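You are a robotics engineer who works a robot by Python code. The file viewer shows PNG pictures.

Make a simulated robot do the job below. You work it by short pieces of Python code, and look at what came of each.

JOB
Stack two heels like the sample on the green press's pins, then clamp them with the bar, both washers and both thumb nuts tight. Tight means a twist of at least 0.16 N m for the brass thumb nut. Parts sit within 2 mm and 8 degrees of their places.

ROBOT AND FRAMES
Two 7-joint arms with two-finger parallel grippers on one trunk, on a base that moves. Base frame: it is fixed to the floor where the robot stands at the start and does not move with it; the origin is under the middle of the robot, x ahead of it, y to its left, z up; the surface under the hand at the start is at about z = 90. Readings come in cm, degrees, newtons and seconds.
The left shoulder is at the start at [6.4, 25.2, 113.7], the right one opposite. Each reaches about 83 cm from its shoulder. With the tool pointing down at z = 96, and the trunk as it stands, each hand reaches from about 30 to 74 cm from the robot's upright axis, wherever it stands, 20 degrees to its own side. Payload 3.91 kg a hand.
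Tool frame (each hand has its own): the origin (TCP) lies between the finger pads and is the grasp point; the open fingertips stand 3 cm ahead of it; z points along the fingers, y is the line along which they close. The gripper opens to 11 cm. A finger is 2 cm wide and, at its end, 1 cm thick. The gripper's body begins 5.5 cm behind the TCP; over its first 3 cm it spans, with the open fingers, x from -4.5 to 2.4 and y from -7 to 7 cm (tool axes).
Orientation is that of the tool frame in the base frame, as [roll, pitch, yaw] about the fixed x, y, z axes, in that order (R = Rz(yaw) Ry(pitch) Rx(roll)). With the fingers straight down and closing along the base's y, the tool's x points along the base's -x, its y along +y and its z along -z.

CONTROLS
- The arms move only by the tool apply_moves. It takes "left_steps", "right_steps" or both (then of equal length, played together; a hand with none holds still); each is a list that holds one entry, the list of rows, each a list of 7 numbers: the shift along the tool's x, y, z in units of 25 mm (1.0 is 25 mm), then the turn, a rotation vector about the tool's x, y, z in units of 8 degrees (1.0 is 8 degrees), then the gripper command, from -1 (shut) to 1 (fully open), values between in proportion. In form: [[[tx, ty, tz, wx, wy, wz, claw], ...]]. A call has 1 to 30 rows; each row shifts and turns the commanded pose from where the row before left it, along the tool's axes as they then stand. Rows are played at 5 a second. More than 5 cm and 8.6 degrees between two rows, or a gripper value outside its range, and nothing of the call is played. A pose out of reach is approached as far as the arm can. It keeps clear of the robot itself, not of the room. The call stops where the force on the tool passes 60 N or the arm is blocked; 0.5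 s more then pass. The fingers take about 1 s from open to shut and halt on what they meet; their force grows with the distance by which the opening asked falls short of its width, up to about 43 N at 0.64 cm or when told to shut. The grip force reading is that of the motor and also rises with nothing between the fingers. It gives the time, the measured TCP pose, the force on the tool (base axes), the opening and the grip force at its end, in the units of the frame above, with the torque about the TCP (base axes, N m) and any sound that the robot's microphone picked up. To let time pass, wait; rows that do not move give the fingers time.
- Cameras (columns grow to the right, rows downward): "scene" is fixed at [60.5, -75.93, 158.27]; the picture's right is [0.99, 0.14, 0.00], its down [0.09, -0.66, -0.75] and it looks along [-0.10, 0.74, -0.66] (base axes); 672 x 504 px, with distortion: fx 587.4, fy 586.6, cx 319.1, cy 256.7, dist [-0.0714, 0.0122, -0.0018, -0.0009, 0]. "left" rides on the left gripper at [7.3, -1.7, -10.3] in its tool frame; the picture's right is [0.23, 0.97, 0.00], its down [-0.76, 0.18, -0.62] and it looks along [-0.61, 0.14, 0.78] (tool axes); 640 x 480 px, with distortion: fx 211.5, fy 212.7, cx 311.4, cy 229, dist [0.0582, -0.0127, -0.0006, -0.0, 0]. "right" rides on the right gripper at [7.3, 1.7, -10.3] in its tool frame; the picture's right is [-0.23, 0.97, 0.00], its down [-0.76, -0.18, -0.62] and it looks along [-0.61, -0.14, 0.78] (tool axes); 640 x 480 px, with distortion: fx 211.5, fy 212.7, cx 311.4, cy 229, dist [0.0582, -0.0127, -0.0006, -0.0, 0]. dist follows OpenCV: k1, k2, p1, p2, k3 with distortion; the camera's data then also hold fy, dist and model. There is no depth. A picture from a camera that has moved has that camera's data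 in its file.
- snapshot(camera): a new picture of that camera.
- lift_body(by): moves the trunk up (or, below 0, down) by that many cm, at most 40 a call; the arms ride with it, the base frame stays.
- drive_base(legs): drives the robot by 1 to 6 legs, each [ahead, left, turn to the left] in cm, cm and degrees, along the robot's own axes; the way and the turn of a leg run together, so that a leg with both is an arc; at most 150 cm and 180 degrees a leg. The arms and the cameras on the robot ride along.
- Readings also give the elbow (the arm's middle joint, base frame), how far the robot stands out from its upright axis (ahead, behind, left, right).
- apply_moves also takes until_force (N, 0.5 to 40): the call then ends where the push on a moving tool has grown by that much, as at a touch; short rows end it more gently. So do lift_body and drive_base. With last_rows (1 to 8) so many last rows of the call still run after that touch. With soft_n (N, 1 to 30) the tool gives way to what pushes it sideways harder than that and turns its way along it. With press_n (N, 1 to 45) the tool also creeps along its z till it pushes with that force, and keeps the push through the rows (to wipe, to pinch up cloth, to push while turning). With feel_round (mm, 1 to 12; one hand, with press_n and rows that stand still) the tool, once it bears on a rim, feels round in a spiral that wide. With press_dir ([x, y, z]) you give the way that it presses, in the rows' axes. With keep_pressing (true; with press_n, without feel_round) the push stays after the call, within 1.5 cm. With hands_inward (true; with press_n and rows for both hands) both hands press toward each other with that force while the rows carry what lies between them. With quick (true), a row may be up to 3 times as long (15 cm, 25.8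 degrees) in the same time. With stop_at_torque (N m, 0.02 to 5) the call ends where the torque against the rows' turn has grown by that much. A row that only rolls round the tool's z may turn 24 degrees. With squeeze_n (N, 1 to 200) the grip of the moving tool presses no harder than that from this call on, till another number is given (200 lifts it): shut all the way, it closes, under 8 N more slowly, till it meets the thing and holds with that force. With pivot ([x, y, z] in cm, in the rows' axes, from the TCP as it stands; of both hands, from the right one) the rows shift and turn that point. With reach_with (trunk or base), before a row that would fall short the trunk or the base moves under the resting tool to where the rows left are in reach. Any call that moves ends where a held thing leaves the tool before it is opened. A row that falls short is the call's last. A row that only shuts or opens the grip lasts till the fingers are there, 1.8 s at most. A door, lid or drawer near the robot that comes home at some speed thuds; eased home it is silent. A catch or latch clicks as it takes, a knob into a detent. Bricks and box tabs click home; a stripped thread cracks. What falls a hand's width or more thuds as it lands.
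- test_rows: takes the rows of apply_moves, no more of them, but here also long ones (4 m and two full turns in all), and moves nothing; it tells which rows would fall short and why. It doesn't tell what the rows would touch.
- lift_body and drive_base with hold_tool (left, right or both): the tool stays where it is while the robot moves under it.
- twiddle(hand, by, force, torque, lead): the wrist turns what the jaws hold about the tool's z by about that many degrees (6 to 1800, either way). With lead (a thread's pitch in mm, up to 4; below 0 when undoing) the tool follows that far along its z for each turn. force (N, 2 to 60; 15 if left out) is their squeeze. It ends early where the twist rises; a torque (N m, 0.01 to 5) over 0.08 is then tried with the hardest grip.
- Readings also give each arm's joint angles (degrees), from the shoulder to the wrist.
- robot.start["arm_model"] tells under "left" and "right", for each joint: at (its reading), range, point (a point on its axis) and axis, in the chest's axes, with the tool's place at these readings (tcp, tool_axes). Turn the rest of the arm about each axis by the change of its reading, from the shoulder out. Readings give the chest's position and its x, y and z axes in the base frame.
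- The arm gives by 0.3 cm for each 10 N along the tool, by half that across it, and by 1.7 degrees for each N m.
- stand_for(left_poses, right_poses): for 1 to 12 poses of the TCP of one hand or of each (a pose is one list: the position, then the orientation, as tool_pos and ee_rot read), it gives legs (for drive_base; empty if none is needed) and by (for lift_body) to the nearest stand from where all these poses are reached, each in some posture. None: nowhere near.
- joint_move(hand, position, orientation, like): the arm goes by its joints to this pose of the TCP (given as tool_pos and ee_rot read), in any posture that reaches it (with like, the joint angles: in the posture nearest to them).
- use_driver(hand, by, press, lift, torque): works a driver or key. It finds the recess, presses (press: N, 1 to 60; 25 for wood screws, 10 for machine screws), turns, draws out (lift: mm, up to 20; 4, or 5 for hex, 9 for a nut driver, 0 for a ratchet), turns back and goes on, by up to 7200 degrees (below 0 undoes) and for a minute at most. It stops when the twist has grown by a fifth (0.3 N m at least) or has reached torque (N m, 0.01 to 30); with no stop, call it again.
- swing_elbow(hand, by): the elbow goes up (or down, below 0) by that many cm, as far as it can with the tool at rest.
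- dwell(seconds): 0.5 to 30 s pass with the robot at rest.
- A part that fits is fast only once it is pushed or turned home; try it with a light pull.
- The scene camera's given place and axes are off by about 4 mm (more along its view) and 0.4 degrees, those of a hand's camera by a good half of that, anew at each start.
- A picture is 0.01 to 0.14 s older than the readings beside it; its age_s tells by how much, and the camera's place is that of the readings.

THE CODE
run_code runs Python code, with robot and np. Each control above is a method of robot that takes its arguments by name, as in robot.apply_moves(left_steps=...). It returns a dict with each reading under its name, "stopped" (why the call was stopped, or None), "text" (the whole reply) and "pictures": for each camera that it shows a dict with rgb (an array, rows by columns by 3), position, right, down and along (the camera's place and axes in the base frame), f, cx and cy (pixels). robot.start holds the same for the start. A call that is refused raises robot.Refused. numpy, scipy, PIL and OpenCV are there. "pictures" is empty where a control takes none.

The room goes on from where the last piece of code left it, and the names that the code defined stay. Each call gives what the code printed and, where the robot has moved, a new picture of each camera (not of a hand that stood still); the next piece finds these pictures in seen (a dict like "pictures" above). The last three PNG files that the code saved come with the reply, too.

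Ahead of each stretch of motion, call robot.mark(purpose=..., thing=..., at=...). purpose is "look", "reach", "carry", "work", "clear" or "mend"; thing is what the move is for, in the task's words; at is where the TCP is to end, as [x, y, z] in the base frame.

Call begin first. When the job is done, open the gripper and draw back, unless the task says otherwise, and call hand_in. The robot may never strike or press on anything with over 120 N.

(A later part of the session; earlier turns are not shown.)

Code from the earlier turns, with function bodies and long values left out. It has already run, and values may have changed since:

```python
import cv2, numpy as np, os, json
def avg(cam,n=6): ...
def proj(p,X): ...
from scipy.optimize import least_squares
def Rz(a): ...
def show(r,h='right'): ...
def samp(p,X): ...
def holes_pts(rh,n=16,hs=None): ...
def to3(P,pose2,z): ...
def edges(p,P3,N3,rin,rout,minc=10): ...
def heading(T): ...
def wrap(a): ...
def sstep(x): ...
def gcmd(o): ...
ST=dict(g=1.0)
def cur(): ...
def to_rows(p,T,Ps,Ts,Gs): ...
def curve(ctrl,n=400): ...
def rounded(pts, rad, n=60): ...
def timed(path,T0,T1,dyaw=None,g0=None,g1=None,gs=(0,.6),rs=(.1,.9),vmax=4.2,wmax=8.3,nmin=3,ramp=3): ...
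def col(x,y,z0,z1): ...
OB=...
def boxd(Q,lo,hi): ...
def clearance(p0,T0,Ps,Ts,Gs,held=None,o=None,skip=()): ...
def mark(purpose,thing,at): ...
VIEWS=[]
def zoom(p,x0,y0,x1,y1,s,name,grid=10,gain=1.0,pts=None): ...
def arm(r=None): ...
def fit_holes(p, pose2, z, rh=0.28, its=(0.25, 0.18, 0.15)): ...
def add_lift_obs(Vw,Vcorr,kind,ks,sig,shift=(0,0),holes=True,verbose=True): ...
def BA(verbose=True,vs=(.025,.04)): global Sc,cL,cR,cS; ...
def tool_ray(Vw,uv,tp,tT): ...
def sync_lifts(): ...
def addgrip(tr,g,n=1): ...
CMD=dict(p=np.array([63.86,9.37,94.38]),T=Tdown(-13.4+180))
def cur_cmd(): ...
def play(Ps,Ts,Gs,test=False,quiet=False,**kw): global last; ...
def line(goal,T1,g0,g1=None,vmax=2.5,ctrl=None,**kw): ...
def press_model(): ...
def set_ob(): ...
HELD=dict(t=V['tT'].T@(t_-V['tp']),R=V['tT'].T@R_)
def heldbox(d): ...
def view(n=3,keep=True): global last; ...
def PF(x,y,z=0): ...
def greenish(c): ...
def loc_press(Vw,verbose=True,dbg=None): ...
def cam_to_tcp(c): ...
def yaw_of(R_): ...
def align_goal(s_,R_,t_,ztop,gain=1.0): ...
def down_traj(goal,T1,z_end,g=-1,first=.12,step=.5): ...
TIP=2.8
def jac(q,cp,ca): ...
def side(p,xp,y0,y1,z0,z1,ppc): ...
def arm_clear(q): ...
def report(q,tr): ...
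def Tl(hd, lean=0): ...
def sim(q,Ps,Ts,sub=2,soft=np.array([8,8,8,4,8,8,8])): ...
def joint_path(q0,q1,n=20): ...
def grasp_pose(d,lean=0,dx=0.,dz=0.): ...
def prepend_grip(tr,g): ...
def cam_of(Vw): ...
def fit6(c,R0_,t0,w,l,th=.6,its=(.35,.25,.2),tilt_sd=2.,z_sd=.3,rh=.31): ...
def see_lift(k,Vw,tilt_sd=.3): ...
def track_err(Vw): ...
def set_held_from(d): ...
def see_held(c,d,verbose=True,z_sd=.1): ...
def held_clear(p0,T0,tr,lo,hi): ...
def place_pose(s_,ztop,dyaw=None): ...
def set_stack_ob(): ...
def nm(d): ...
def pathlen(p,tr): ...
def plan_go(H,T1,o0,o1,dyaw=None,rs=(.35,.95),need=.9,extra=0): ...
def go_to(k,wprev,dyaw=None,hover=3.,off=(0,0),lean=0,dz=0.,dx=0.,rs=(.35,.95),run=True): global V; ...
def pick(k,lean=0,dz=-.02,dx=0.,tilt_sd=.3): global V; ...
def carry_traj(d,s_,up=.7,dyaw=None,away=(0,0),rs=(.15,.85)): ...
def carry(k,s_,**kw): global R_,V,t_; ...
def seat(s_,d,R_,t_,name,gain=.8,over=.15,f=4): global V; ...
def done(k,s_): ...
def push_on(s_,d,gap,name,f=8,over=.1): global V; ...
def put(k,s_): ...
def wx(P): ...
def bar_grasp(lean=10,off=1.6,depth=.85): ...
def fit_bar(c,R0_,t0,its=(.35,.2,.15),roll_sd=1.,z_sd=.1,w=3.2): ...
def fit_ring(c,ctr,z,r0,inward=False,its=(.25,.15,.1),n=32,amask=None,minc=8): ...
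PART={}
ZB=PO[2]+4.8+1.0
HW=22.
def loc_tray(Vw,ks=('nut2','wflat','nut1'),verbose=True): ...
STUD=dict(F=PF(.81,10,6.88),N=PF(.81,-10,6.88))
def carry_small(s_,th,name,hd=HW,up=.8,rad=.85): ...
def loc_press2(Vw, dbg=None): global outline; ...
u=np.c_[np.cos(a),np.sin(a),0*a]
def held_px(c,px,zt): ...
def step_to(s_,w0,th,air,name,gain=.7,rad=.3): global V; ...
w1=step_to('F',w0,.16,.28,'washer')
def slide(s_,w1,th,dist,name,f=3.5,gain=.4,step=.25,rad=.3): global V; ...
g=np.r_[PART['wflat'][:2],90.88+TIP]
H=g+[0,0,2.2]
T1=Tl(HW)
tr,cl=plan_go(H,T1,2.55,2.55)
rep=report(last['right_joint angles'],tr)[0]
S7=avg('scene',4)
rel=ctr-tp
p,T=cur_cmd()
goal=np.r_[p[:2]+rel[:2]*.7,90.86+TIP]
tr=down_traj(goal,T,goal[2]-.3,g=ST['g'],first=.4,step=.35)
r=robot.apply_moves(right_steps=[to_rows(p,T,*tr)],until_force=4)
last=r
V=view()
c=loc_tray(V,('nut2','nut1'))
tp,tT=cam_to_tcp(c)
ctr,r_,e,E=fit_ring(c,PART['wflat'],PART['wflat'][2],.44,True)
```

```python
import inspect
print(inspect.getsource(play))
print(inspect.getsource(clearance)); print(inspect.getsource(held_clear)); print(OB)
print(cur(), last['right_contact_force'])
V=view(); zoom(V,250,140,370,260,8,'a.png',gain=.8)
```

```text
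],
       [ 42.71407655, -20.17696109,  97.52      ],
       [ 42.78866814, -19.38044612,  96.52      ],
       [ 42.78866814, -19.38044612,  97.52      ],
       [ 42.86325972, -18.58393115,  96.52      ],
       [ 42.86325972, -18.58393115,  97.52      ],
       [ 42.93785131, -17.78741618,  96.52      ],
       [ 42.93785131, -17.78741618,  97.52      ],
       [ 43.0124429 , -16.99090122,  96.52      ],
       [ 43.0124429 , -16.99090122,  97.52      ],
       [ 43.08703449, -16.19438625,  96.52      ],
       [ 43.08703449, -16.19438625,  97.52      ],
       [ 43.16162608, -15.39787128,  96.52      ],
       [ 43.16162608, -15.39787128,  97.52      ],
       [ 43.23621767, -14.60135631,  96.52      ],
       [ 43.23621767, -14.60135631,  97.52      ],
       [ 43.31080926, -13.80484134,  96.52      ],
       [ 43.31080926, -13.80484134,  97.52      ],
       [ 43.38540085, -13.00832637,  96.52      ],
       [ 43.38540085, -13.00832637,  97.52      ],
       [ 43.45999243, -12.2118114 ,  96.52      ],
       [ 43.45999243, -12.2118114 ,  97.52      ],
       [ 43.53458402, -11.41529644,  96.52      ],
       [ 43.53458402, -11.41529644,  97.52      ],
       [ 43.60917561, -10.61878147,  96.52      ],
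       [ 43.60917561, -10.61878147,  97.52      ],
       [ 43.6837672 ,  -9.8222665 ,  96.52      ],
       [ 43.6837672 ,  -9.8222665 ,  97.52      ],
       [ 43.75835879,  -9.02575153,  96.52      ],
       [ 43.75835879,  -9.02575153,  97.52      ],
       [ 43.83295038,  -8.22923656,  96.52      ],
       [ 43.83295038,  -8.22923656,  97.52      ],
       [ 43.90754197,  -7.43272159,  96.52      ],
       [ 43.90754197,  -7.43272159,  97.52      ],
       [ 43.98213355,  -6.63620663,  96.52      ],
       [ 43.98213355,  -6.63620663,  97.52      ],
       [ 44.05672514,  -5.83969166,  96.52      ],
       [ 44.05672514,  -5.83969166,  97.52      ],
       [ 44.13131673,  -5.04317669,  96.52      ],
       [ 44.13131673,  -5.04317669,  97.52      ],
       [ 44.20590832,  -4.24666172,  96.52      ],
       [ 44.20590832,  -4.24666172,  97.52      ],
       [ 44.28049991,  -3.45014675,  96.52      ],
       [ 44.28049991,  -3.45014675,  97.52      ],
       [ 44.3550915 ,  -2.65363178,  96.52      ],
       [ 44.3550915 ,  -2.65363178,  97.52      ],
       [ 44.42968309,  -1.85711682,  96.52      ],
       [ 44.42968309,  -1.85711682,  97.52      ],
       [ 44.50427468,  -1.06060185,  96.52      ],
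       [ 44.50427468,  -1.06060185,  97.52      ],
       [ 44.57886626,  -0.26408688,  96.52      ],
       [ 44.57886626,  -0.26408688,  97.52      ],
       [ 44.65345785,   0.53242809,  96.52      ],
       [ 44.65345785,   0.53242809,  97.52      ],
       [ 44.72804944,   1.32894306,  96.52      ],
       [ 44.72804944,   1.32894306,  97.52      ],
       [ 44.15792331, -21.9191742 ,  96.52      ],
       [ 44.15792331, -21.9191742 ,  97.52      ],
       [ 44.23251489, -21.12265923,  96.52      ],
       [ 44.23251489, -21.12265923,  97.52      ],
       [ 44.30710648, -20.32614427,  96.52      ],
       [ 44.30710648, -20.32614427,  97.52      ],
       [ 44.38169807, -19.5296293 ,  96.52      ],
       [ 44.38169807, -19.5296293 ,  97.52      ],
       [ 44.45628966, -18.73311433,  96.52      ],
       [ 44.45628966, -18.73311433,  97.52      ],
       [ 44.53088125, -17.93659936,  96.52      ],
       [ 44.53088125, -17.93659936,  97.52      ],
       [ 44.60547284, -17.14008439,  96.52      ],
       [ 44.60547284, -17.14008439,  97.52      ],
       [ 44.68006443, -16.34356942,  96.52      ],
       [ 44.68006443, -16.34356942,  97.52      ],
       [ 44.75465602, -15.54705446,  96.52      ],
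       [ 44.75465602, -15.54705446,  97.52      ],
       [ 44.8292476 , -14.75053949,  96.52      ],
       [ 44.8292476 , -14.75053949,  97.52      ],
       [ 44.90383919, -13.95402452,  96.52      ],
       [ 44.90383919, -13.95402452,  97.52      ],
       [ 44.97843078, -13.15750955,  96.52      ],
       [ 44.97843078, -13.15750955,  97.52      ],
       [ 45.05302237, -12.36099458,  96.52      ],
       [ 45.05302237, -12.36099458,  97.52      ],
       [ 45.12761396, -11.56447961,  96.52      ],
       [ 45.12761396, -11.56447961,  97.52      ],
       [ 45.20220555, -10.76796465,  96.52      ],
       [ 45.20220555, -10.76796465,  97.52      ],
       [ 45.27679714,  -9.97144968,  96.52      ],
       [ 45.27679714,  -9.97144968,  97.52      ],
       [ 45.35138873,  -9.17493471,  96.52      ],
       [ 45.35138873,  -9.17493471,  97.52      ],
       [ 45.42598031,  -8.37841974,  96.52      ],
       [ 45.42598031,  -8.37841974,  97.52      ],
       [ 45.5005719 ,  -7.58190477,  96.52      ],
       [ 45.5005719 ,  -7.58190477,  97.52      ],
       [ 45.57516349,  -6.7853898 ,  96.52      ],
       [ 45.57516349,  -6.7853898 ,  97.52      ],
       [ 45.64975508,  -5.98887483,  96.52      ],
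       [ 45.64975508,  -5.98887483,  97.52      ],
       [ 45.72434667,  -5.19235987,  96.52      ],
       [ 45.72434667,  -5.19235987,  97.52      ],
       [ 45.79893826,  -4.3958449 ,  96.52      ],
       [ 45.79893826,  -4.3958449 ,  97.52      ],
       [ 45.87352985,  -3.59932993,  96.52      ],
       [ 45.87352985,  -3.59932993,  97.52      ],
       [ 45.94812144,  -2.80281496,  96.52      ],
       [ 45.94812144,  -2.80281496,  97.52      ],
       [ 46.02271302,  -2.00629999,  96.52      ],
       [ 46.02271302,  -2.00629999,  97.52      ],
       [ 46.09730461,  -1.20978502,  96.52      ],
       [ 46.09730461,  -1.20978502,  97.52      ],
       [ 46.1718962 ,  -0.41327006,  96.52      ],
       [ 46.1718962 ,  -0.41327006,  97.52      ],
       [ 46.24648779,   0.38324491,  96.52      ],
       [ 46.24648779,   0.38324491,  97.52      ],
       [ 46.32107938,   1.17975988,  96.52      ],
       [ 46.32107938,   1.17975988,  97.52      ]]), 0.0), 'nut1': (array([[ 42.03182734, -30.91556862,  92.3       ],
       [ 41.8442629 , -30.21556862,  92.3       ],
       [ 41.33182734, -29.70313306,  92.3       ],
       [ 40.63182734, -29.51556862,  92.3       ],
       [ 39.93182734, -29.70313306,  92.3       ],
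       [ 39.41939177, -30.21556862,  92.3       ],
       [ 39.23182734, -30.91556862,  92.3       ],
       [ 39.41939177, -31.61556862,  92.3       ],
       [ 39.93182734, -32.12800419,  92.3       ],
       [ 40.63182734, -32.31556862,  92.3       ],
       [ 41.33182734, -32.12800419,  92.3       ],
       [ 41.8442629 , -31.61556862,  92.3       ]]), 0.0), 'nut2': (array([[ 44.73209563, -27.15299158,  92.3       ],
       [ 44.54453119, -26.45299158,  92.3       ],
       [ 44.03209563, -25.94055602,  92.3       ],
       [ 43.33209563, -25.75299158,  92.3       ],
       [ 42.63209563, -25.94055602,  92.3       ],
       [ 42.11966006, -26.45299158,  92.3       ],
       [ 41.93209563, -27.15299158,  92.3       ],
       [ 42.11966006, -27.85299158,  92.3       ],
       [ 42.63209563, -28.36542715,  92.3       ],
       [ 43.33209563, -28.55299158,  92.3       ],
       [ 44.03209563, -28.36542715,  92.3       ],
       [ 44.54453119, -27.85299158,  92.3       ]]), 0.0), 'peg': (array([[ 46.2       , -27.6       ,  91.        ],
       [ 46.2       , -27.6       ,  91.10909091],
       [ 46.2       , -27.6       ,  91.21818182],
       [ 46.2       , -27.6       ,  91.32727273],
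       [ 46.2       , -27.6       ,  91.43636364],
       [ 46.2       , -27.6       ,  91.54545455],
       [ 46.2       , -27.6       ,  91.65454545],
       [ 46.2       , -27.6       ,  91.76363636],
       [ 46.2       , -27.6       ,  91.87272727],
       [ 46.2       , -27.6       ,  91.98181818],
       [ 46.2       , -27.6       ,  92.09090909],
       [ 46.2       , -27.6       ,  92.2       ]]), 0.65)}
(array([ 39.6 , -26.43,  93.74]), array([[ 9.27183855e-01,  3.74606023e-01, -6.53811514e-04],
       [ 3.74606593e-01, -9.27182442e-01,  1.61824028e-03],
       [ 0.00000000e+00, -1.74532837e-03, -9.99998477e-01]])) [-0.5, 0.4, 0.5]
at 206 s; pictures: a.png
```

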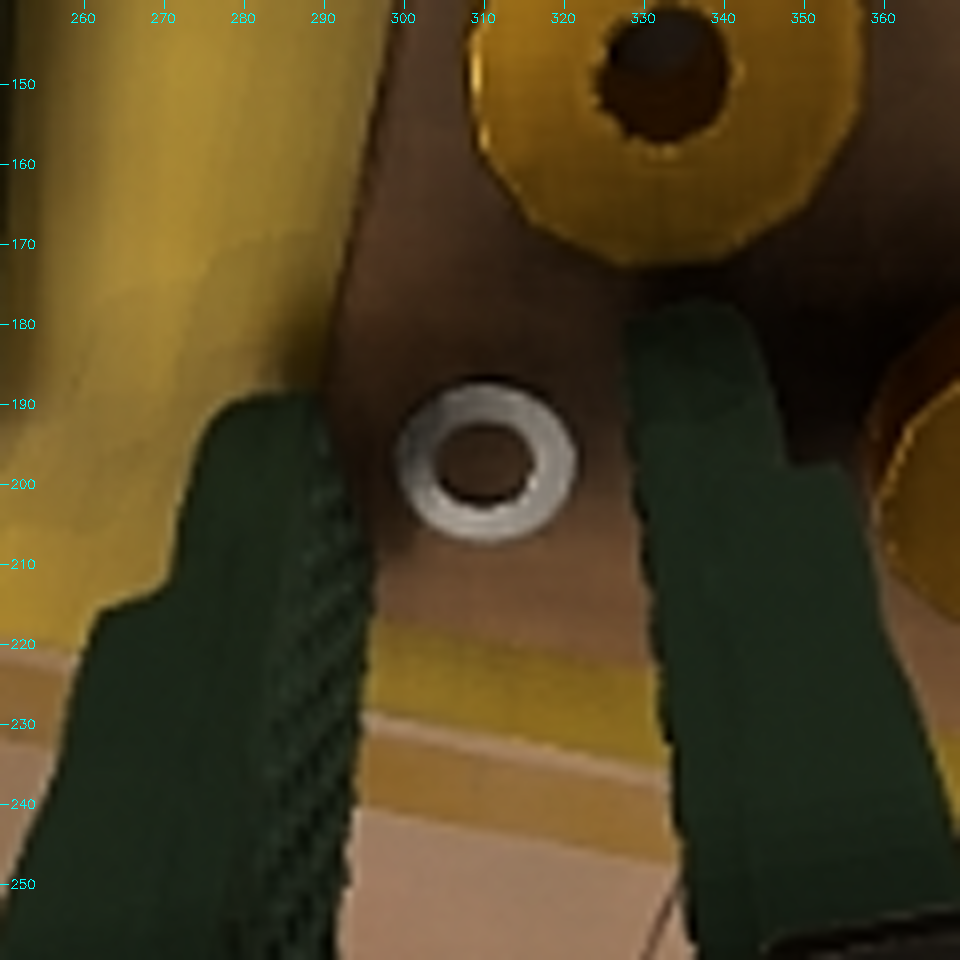

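```python
p,T=cur_cmd(); mark('reach','washer',cur()[0])
g=ST['g']
rows=[[0,0,0,0,0,0,g]]*2+[[0,0,0,0,0,0,-1]]*3
r=robot.apply_moves(right_steps=[rows],press_n=3,squeeze_n=20); last=r; ST['g']=-1.; show(r); print(r['text'][:900])
V=view(); zoom(V,270,160,350,240,12,'a.png',gain=.8); print(cur()[0],cam_to_tcp(loc_tray(V,('nut2','nut1')))[0])
```

```text
t 207.3 stop None pos [39.59, -26.4, 93.74] rot [-180.0, 0.0, 21.9] F [0.7, 0.1, 2.2] M [0.01, 0.0, 0.03] open 1.41 gf 21.2
   q [67.7, 132.8, -71.6, 128.9, -76.0, 55.1, 3.0] elbow [14.78, -34.55, 129.78] chest [0.83, 16.15, 114.45] {'left_mean force': [0.12, 0.23, 0.0], 'right_mean force': [-0.02, -0.28, 2.83]}
clock: 207.3
left_tool_pos: [25.23, 36.94, 119.79]
left_ee_rot: [-179.9, 0.0, -152.3]
left_contact_force: [-0.5, 1.6, -0.5]
left_mean force: [0.12, 0.23, 0.0]
left_ft_torque: [0.0, -0.01, 0.02]
left_opening: 11.0
left_gripper_force: 0.1
left_joint angles: [141.3, 23.5, -71.2, 107.3, 121.6, -108.4, 93.0]
left_elbow: [10.75, 61.97, 127.6]
right_tool_pos: [39.59, -26.4, 93.74]
right_ee_rot: [-180.0, 0.0, 21.9]
right_contact_force: [0.7, 0.1, 2.2]
right_mean force: [-0.02, -0.28, 2.83]
right_ft_torque: [0.01, 0.0, 0.03]
right_opening: 1.41
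right_gripper_force: 21.2
right_joint angles: [67.7, 132.8, -71.6, 128.9, -76.0, 55.1, 3.0]
right_elbow: [14.78, -34.55, 129.78]
right joints allow a turn about the tool's z of: [200.0, -170.0]
trunk travel left (down, up): [-40.0, 11.4]
robot x, y, heading: [-3.28, 13.92, 27.6]
stands out: [43.1, 29.1, 42.6, 61.5]
chest position: [0.83, 16.15, 114.45]
che
tray fit 2 [-0.04 -0.09  0.01] [0. 0. 0. 0.]
[ 39.59 -26.4   93.74] [ 39.48919686 -26.49310991  93.74520957]
at 207 s; pictures: scene, right, a.png
```

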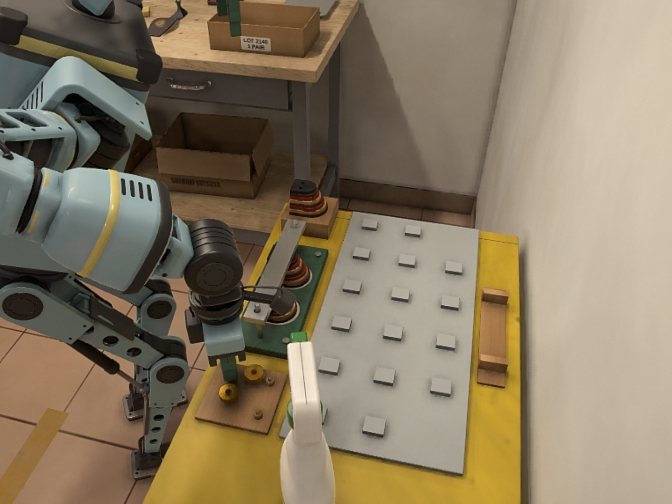

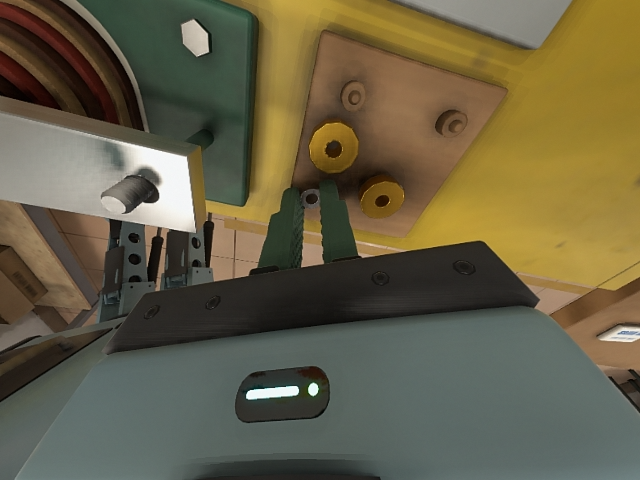

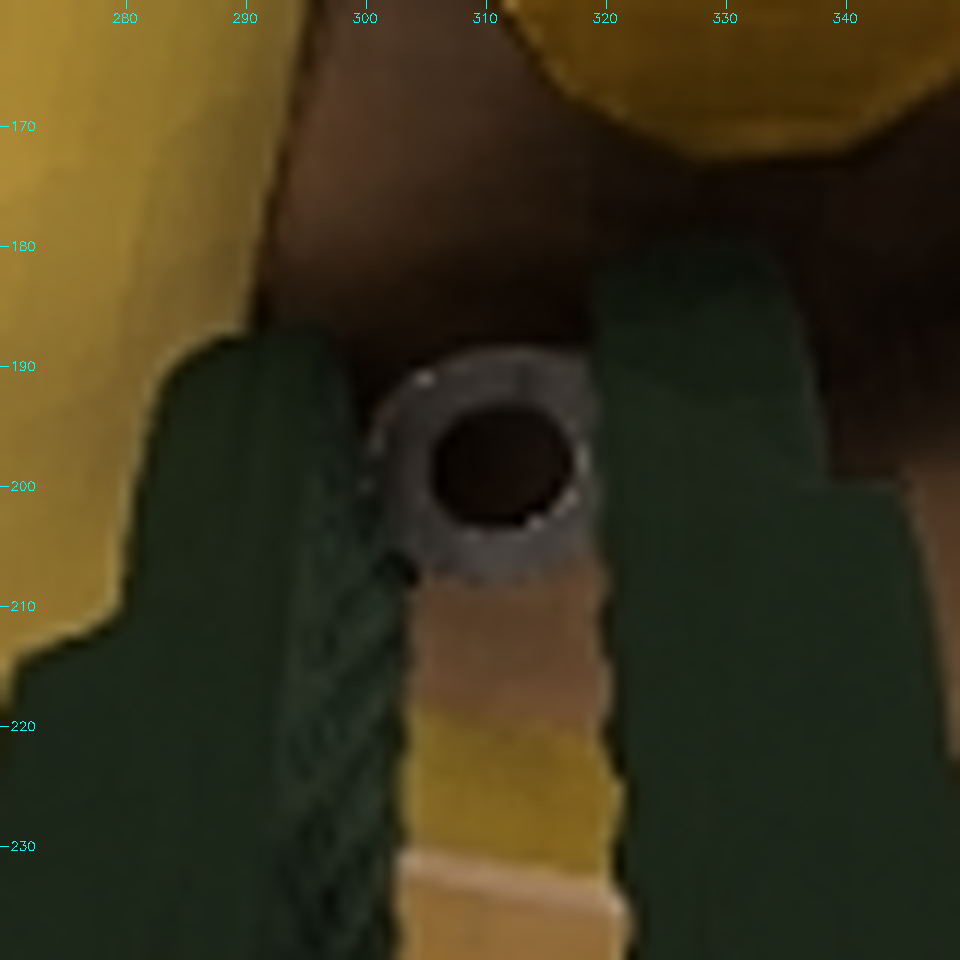

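```python
c=loc_tray(V,('nut2','nut1')); tp,tT=cam_to_tcp(c)
w=held_px(c,(311.4,198.4),2.68); HELD['R']=tT.T@Rz(HW); print(w,HELD['t'])
CMD['p']=np.array([39.70,-26.54,93.68]); CMD['T']=Tl(HW)
goal=carry_small('N',.16,'washer')
V=view(); c=loc_press2(V); zoom(V,275,160,345,225,16,'a.png',gain=.8,pts=proj(c,np.r_[STUD['N']+u*.3]))
```

```text
tray fit 2 [-0.04 -0.09  0.01] [0. 0. 0. 0.]
[ 39.42196597 -26.53500239  91.06525759] [-0.07719276  0.0076723   2.68      ]
8 {'studN': 0.8, 'stackB': 3.6, 'bar': 1.4, 'nut1': 1.0, 'nut2': 0.8, 'peg': 4.0, 'held-studN': 0.4, 'held-bar': 1.9, 'held-nut1': 2.2, 'held-nut2': 1.2} every row is in reach bottle 12.9 sw 59 q [63, 132, -48, 129, -65, 68, 10] margin 10(j2)
t 209.4 stop None pos [42.71, -20.2, 102.23] rot [-180.0, 0.0, 22.0] F [0.7, 0.1, 1.0] M [-0.01, 0.02, 0.04] open 1.41 gf 20.4
   q [63.0, 132.4, -47.8, 128.9, -64.7, 67.9, 10.4] elbow [16.99, -33.51, 131.69] chest [0.84, 16.14, 114.45] {}
   meas-cmd [-0.07 -0.06 -0.01] [0. 0. 0.]
press fit [ 0.117  0.076  0.008 -0.002 -0.039  0.081] edges 69 med 0.005 screws [-0.03  0.04]
at 209 s; pictures: scene, right, a.png
```

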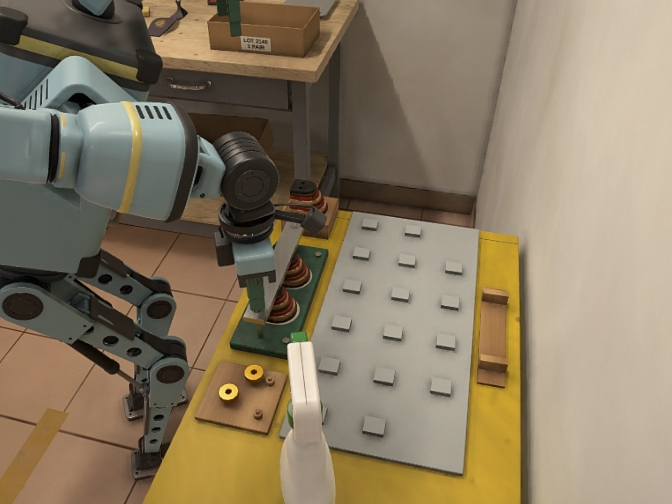

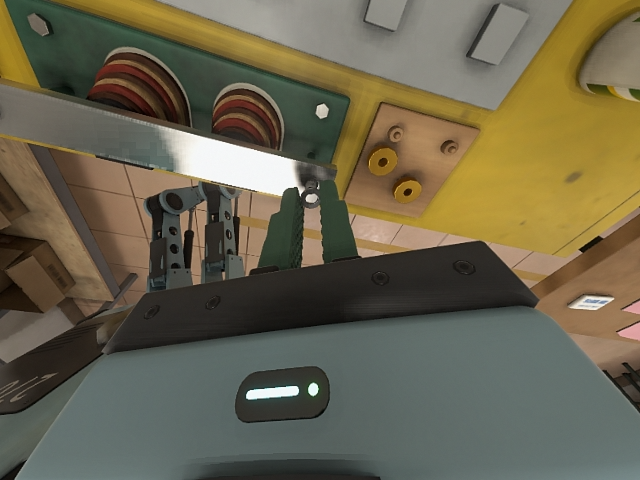

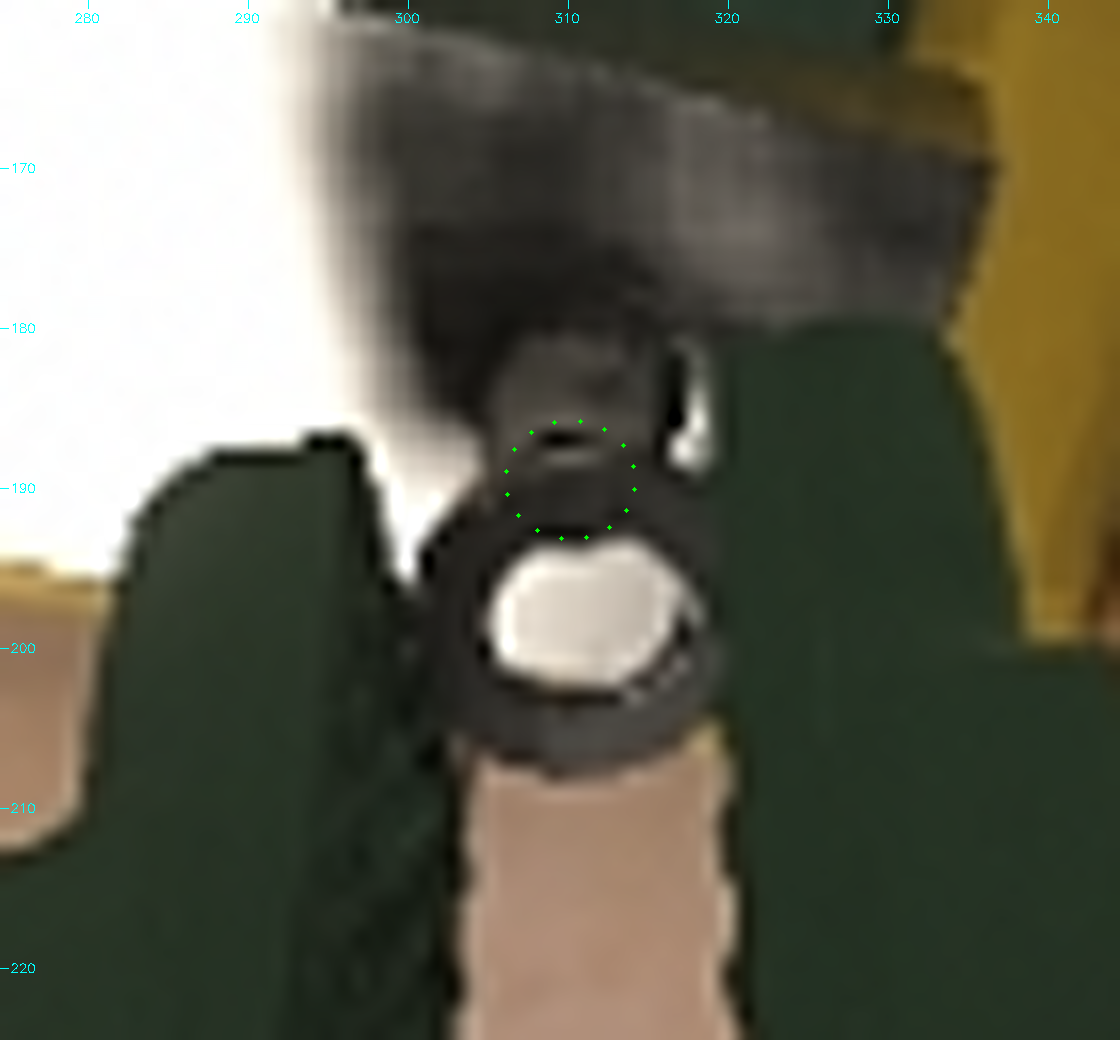

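```python
w0=held_px(c,(311.3,198.2),2.68); print(np.round(w0-STUD['N']-[0,0,.16],2))
w1=step_to('N',w0,.16,.28,'washer')
```

```text
[-0.15 -0.11  0.81]
t 210.1 stop None pos [42.81, -20.03, 101.67] rot [-180.0, 0.0, 21.9] F [-0.1, 0.9, -0.5] M [-0.02, 0.01, 0.01] open 1.41 gf 20.8
   q [62.5, 131.9, -48.2, 129.1, -65.5, 67.0, 11.0] elbow [17.4, -33.73, 131.4] chest [0.84, 16.14, 114.45] {}
   meas-cmd [-0.07  0.04 -0.04] [ 0.   0.  -0.1]
press fit [ 0.041 -0.075  0.023  0.012  0.015  0.044] edges 69 med 0.004 screws [0.02 0.06]
off stud [-0.08  0.02  0.19]
at 210 s; pictures: scene, right, a.png
```

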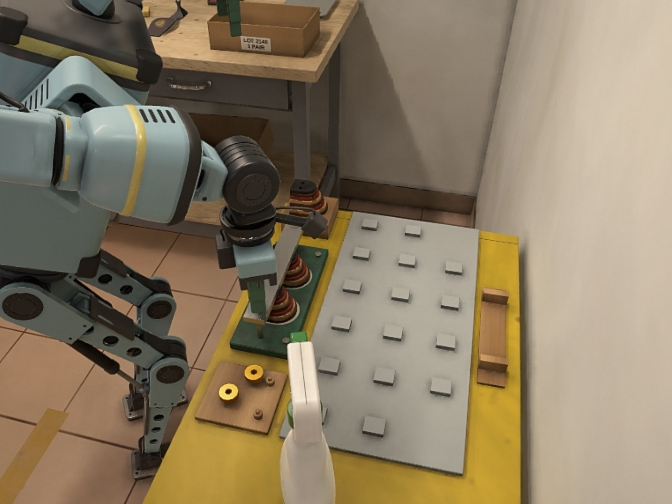

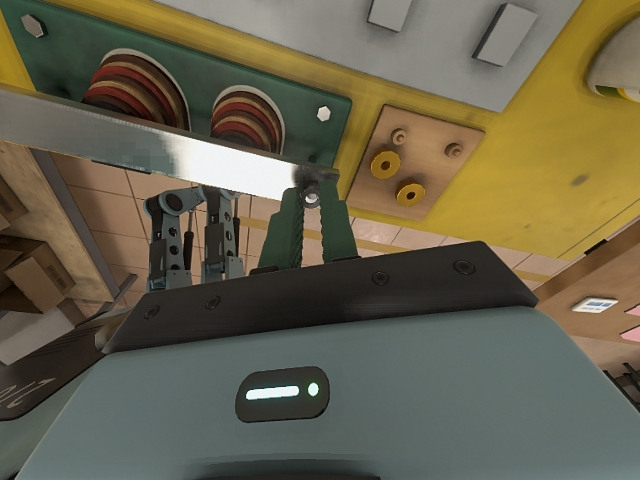

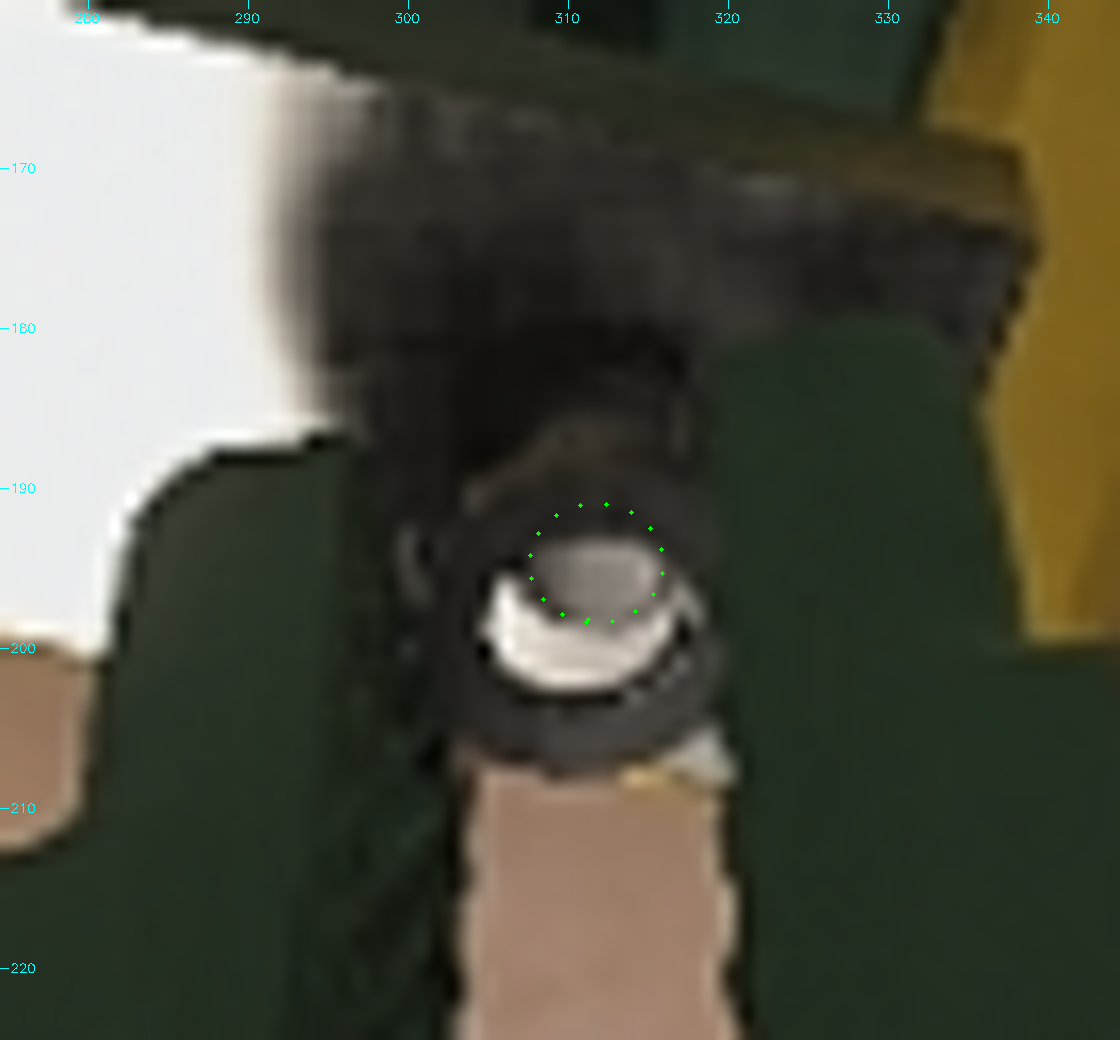

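```python
w2=slide('N',w1,.16,1.17,'washer',gain=.6)
```

```text
t 211.7 stop None pos [42.95, -20.14, 100.68] rot [-180.0, 0.0, 22.0] F [0.3, -0.1, 0.6] M [-0.03, 0.05, 0.0] open 1.41 gf 21.5
   q [61.9, 131.2, -49.4, 129.5, -67.0, 65.5, 11.7] elbow [17.84, -33.66, 130.92] chest [0.84, 16.13, 114.45] {}
press fit [-0.057  0.017  0.036  0.01  -0.018  0.018] edges 77 med 0.005 screws [-0.09  0.12]
off stud [-0.05  0.02 -0.84] tips over bar 0.28
at 212 s; pictures: scene, right, a.png
```

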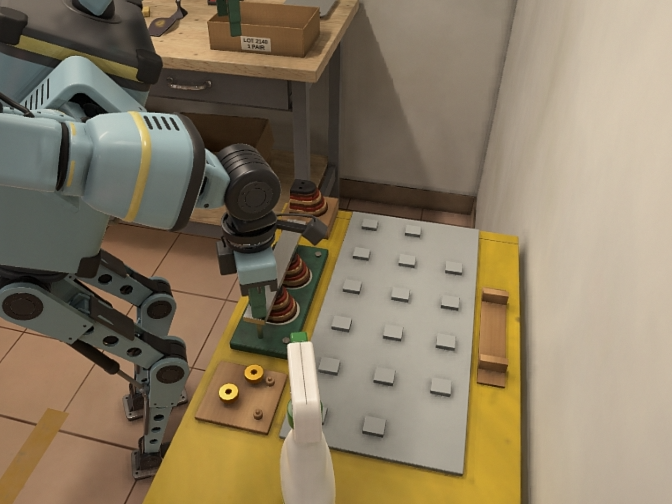

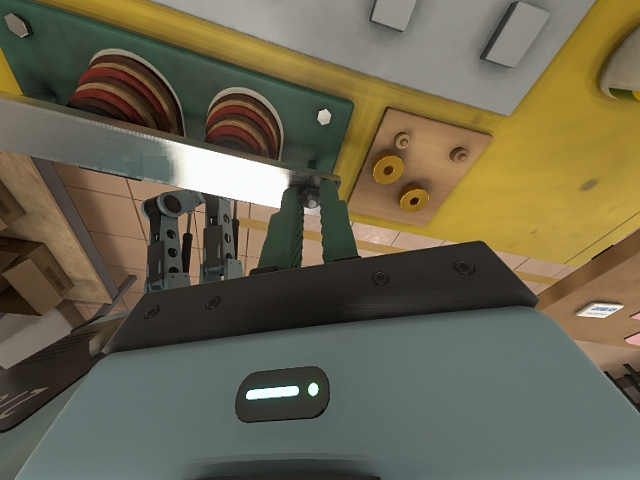

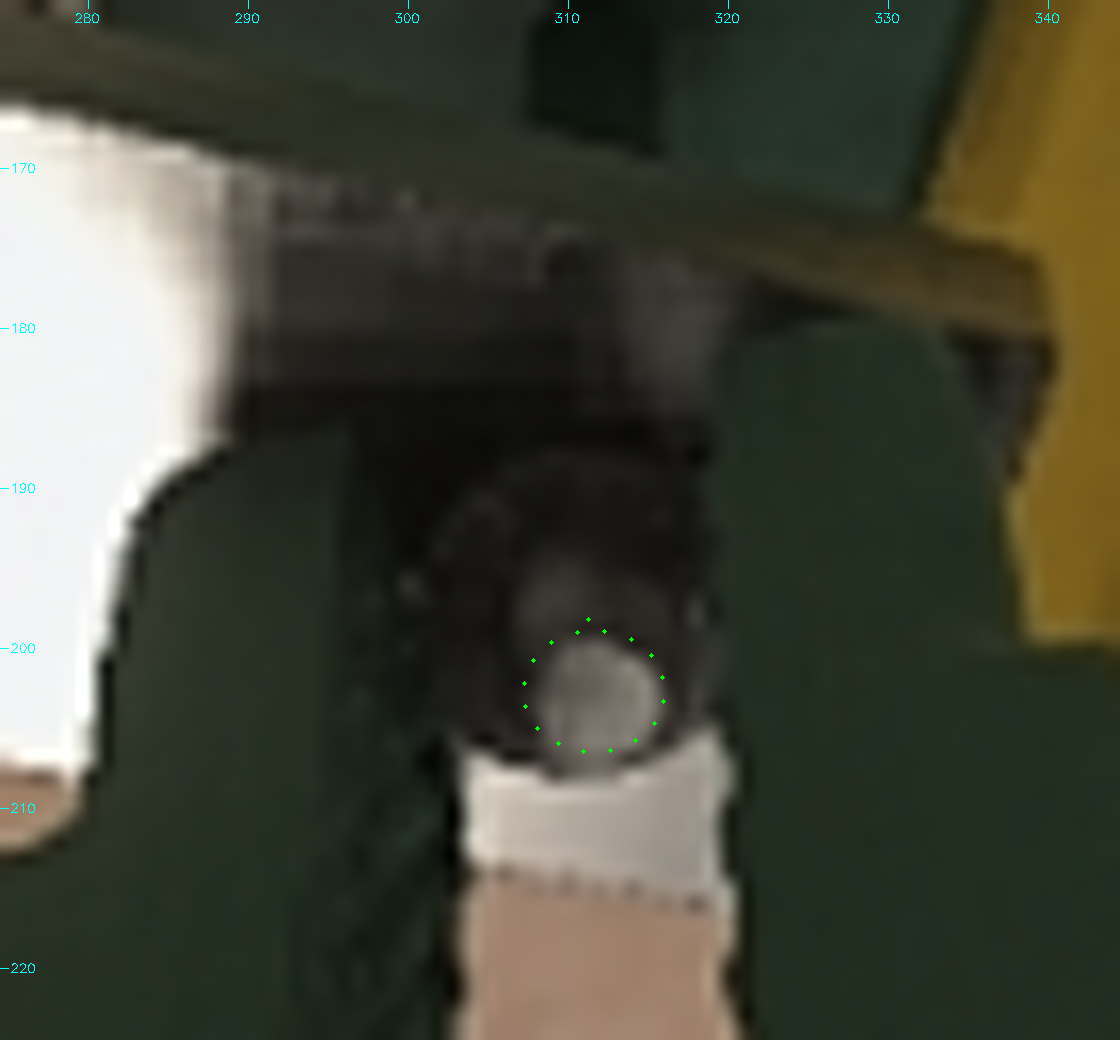

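```python
Vt=[v for v in VIEWS[-8:] if v['tp'][2]<94.5][-1]
c=loc_tray(Vt,('nut2','nut1'))
def poly12(c,ctr,z,r0=1.38):
    a=np.arange(144)*2*np.pi/144; uu=np.c_[np.cos(a),np.sin(a),0*a]
    P3=np.r_[ctr[:2],z]+uu*r0; t=edges(c,P3,uu,.16,.2,minc=6)
    return a,r0+t
import matplotlib
```

```text
tray fit 2 [-0.04 -0.09  0.01] [0. 0. 0. 0.]
Traceback (most recent call last):
  File "code84", line 7, in <module>
    import matplotlib
ModuleNotFoundError: No module named 'matplotlib'
at 212 s; pictures: none, as the robot has not moved
```

```python
ims=[]
for k in('nut2','nut1'):
    g=np.arange(-2,2.001,.008); XX,YY=np.meshgrid(g,g[::-1]); Q=np.r_[PART[k][:2],92.3]+np.stack([XX,YY,0*XX],-1)
    im=np.clip((samp(c,Q)/255.)**.6*255,0,255).astype(np.uint8).copy(); 
    a,rr=poly12(c,PART[k],92.3); ok=~np.isnan(rr)
    best=[]
    for ph in np.arange(0,30,3):
        def f(x):
            E=np.c_[np.cos(a),np.sin(a)][ok]*rr[ok,None]-x[:2]; an=np.degrees(np.arctan2(E[:,1],E[:,0])); d=(an-x[2]+15)%30-15
            return np.linalg.norm(E,axis=1)*np.cos(np.radians(d))-x[3]
        s=least_squares(f,[0,0,ph,1.35],loss='cauchy',f_scale=.01); best.append((s.cost,s.x))
    x=min(best,key=lambda b:b[0])[1]; print(k,PART[k],np.round(x,3),'flat normal',x[2]%30)
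    for i in range(12):
        an=np.radians(x[2]+15+30*i); q=x[:2]+x[3]/np.cos(np.radians(15))*np.array([np.cos(an),np.sin(an)])
        cv2.circle(im,(int((q[0]+2)/.008),int((2-q[1])/.008)),3,(0,255,0),-1)
    ims.append(im)
from PIL import Image
Image.fromarray(np.hstack(ims)).save('a.png')
zoom(Vt,295,110,415,230,8,'b.png',gain=.6)
```

```text
nut2 [ 43.33209563 -27.15299158  92.28756686] [-9.0000e-03 -1.0000e-03  1.3439e+01  1.3100e+00] flat normal 13.439357140862677
nut1 [ 40.63182734 -30.91556862  92.29984145] [-0.026  0.016 -3.51   1.351] flat normal 26.490150664512722
at 212 s; pictures: a.png, b.png
```

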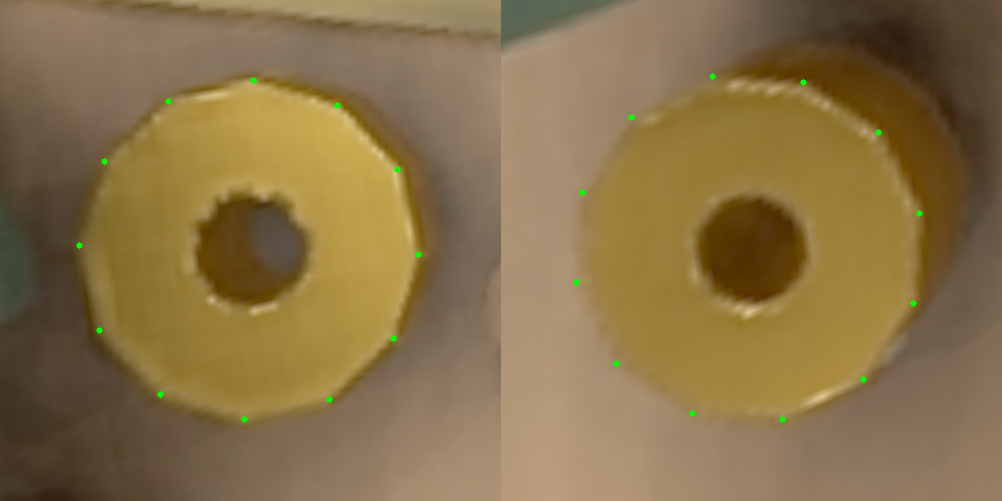

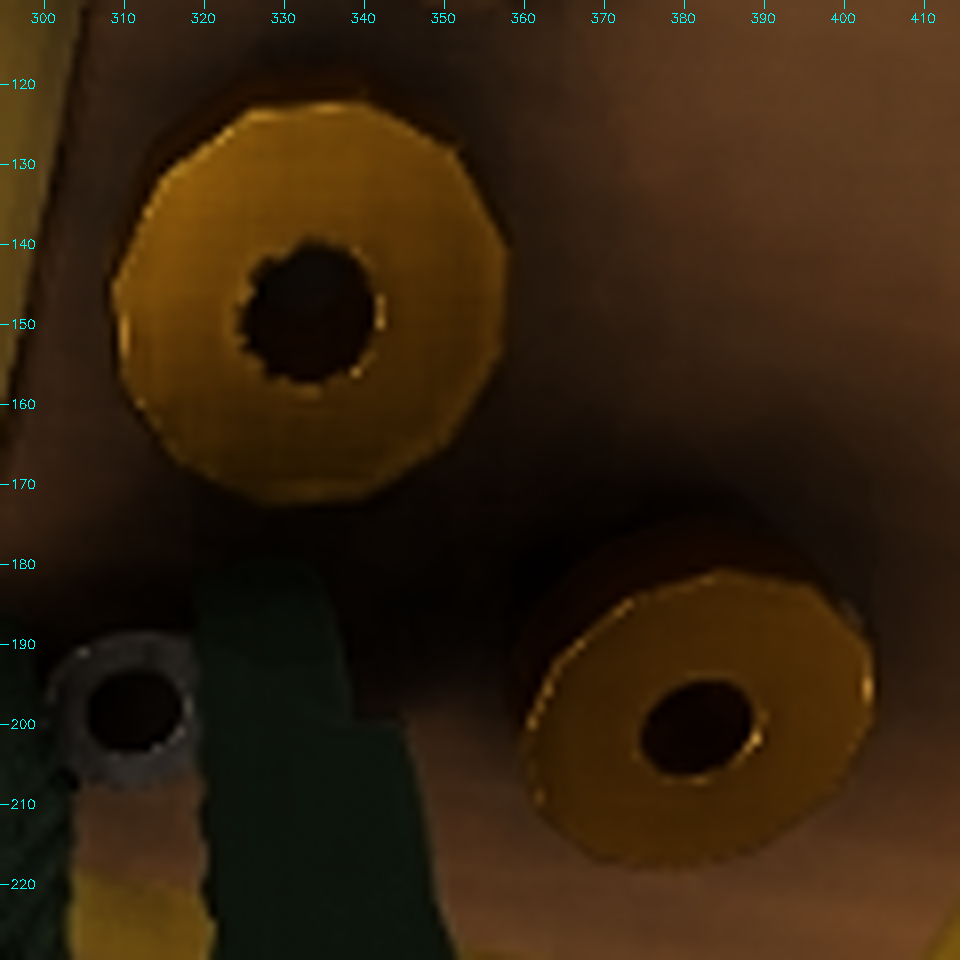

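```python
HN=13.4
OBn2=OB.pop('nut2')
OB['nut2']=OBn2
H=np.r_[PART['nut2'][:2],92.3+TIP+.6]+[.1,0,0]
tr,cl=plan_go(H,Tl(HN),3.7,3.7,rs=(.2,.9))
tr2=prepend_grip(tr,gcmd(3.7))
print(len(tr2[0]),cl,play(*tr2,test=True),report(last['right_joint angles'],tr2)[0]); print(np.round(tr2[0],2))
```

```text
Traceback (most recent call last):
  File "code86", line 5, in <module>
    tr,cl=plan_go(H,Tl(HN),3.7,3.7,rs=(.2,.9))
          ~~~~~~~^^^^^^^^^^^^^^^^^^^^^^^^^^^^^
  File "code41", line 23, in plan_go
    raise RuntimeError(('no path',c0,cl))
RuntimeError: ('no path', {'studN': 1.4, 'pinsB': 2.4, 'stackB': 1.6, 'bar': 0.2}, {'studN': 1.4, 'pinsB': 2.6, 'stackB': 1.9, 'bar': 0.5, 'nut1': 1.4, 'peg': 1.3, 'nut2': 0.8})
at 212 s; pictures: none, as the robot has not moved
```

```python
OB.pop('nut2')
tr,cl=plan_go(H,Tl(HN),3.7,3.7,rs=(.2,.9))
tr2=prepend_grip(tr,gcmd(3.7))
t=play(*tr2,test=True); print(len(tr2[0]),cl,t,report(last['right_joint angles'],tr2)[0]); print(np.round(tr2[0],2))
assert t=='every row is in reach'
mark('reach','thumb nut',H); r=play(*tr2)
V=view(); c=loc_tray(V,('nut2','nut1')); tp,tT=cam_to_tcp(c); print(tp, tT.T@(PART['nut2']-tp))
zoom(V,250,120,380,240,8,'a.png',gain=.7); zoom(V,90,120,260,240,6,'b.png',gain=.9)
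```

```text
7 {'studN': 1.2, 'pinsB': 2.6, 'stackB': 1.9, 'bar': 0.6, 'nut1': 1.4, 'peg': 1.3} every row is in reach bottle 10.2 sw 54 q [64, 130, -64, 122, -71, 59, 8] margin 13(j2)
[[ 42.93 -20.08 100.54]
 [ 42.94 -20.13 101.88]
 [ 43.04 -21.64 103.84]
 [ 43.28 -25.05 102.11]
 [ 43.39 -26.63  99.08]
 [ 43.43 -27.09  96.84]
 [ 43.43 -27.15  95.7 ]]
t 213.8 stop None pos [43.13, -26.99, 95.81] rot [179.9, 0.1, 13.3] F [0.0, 0.0, 0.2] M [-0.02, -0.01, -0.01] open 3.71 gf 0.1
   q [62.9, 130.4, -64.2, 122.1, -70.4, 58.1, 8.4] elbow [17.67, -34.14, 130.41] chest [0.84, 16.14, 114.45] {}
   meas-cmd [-0.3   0.16  0.11] [-0.12  0.07 -0.1 ]
tray fit 3 [-0.03 -0.06 -0.08] [ 0.4 -0.1 -0.5  0.3  0.2 -0.2]
[ 43.10401379 -27.0571761   95.70614487] [0.20837384 0.13252885 3.41860995]
at 214 s; pictures: scene, right, a.png, b.png
```

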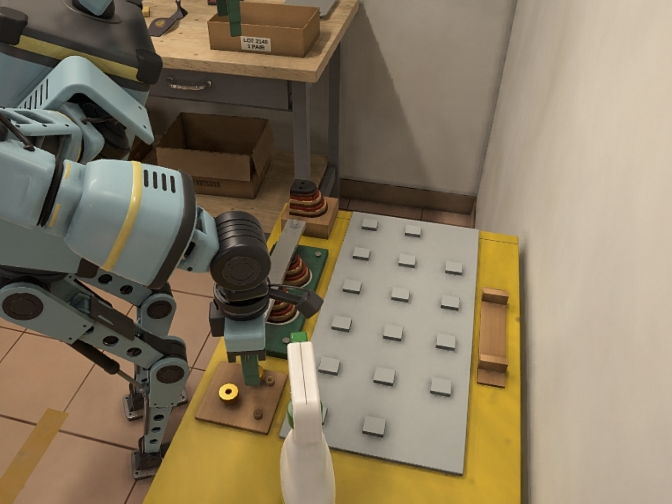

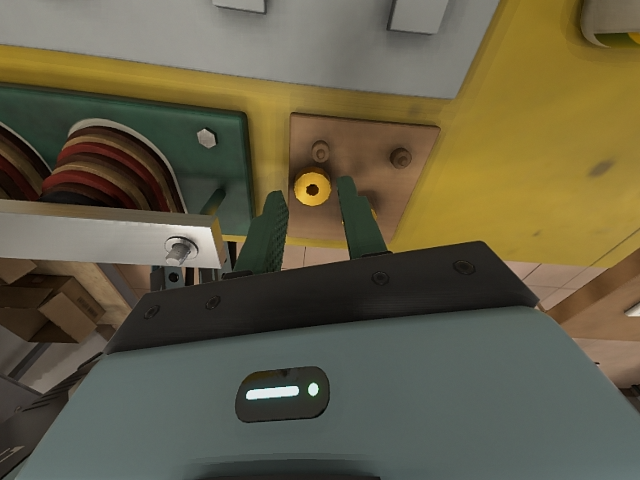

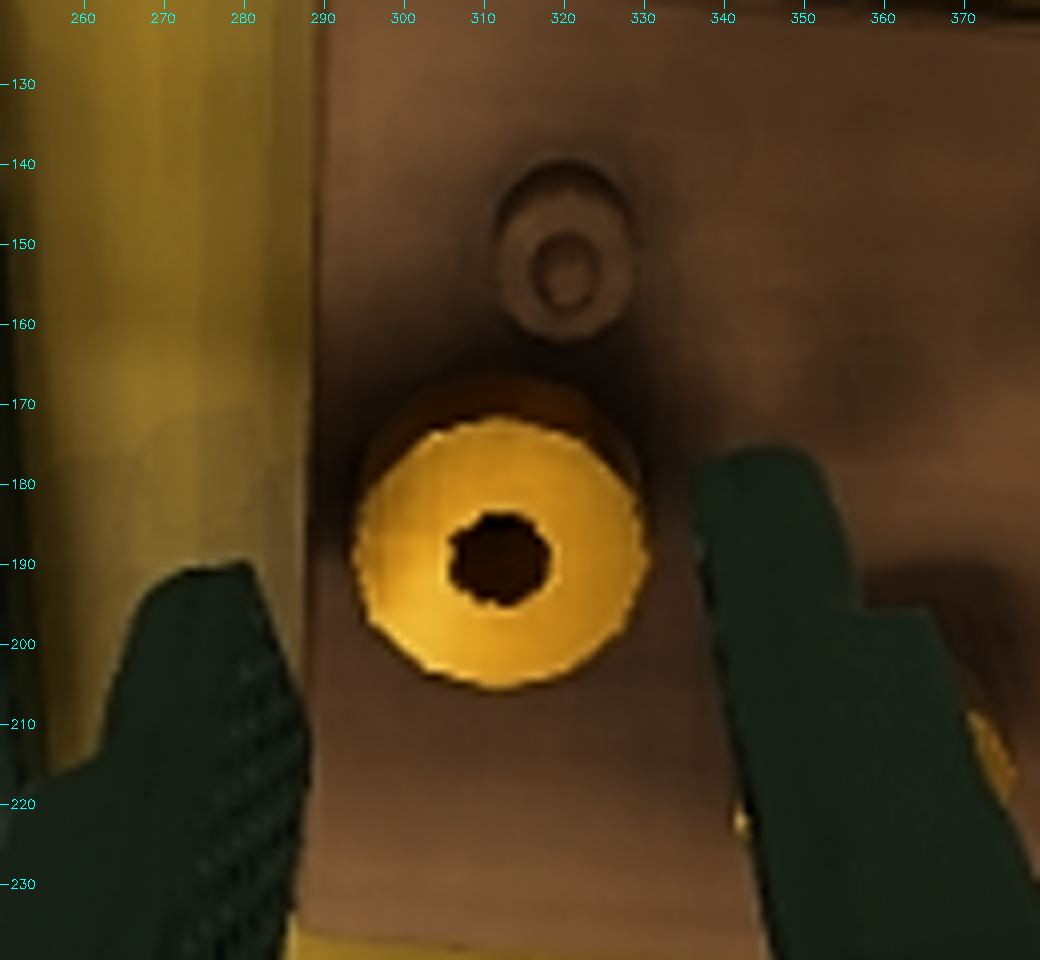

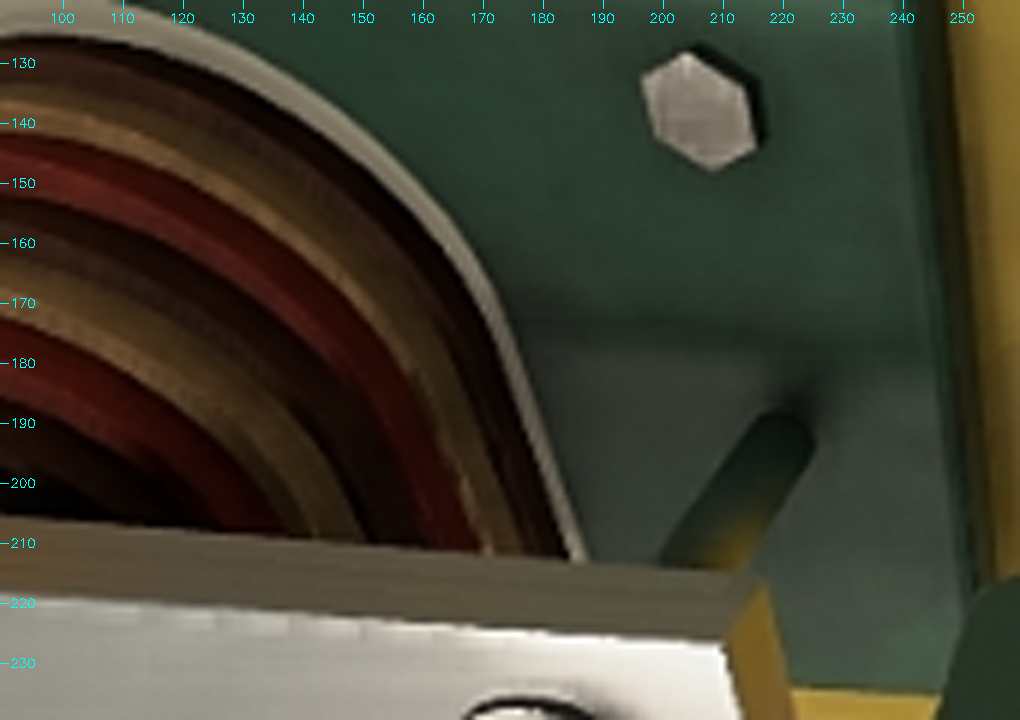

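```python
p,T=cur_cmd(); d=PART['nut2']-tp
goal=p+np.r_[d[:2]*.8, d[2]+1.8]
tr=addgrip(line(goal,T,gcmd(3.7),vmax=.7,nmin=3,ramp=1),-1)
print(np.round(tr[0],2),clearance(p,T,*tr))
mark('reach','thumb nut',goal); r=play(*tr,squeeze_n=20)
V=view(); c=cam_of(V); tp,tT=cam_to_tcp(c); print(tp)
zoom(V,270,160,360,240,12,'a.png',gain=.7); zoom(V,110,215,230,300,8,'b.png',gain=.9)
```

```text
[[ 43.5  -27.18  95.09]
 [ 43.57 -27.21  94.49]
 [ 43.61 -27.23  94.08]
 [ 43.61 -27.23  94.08]] {'studN': 1.6, 'bar': 1.6, 'nut1': 1.3, 'peg': 0.8}
t 215.6 stop None pos [43.45, -27.16, 94.12] rot [179.9, 0.0, 13.3] F [0.0, -0.4, -0.1] M [-0.01, -0.01, -0.01] open 2.61 gf 16.2
   q [62.0, 128.6, -65.6, 121.5, -72.2, 56.0, 9.2] elbow [18.49, -34.56, 129.55] chest [0.84, 16.14, 114.45] {}
   meas-cmd [-0.16  0.07  0.04] [-0.1  -0.02 -0.1 ]
[ 43.46278978 -27.18705563  94.14476928]
at 216 s; pictures: scene, right, a.png, b.png
```

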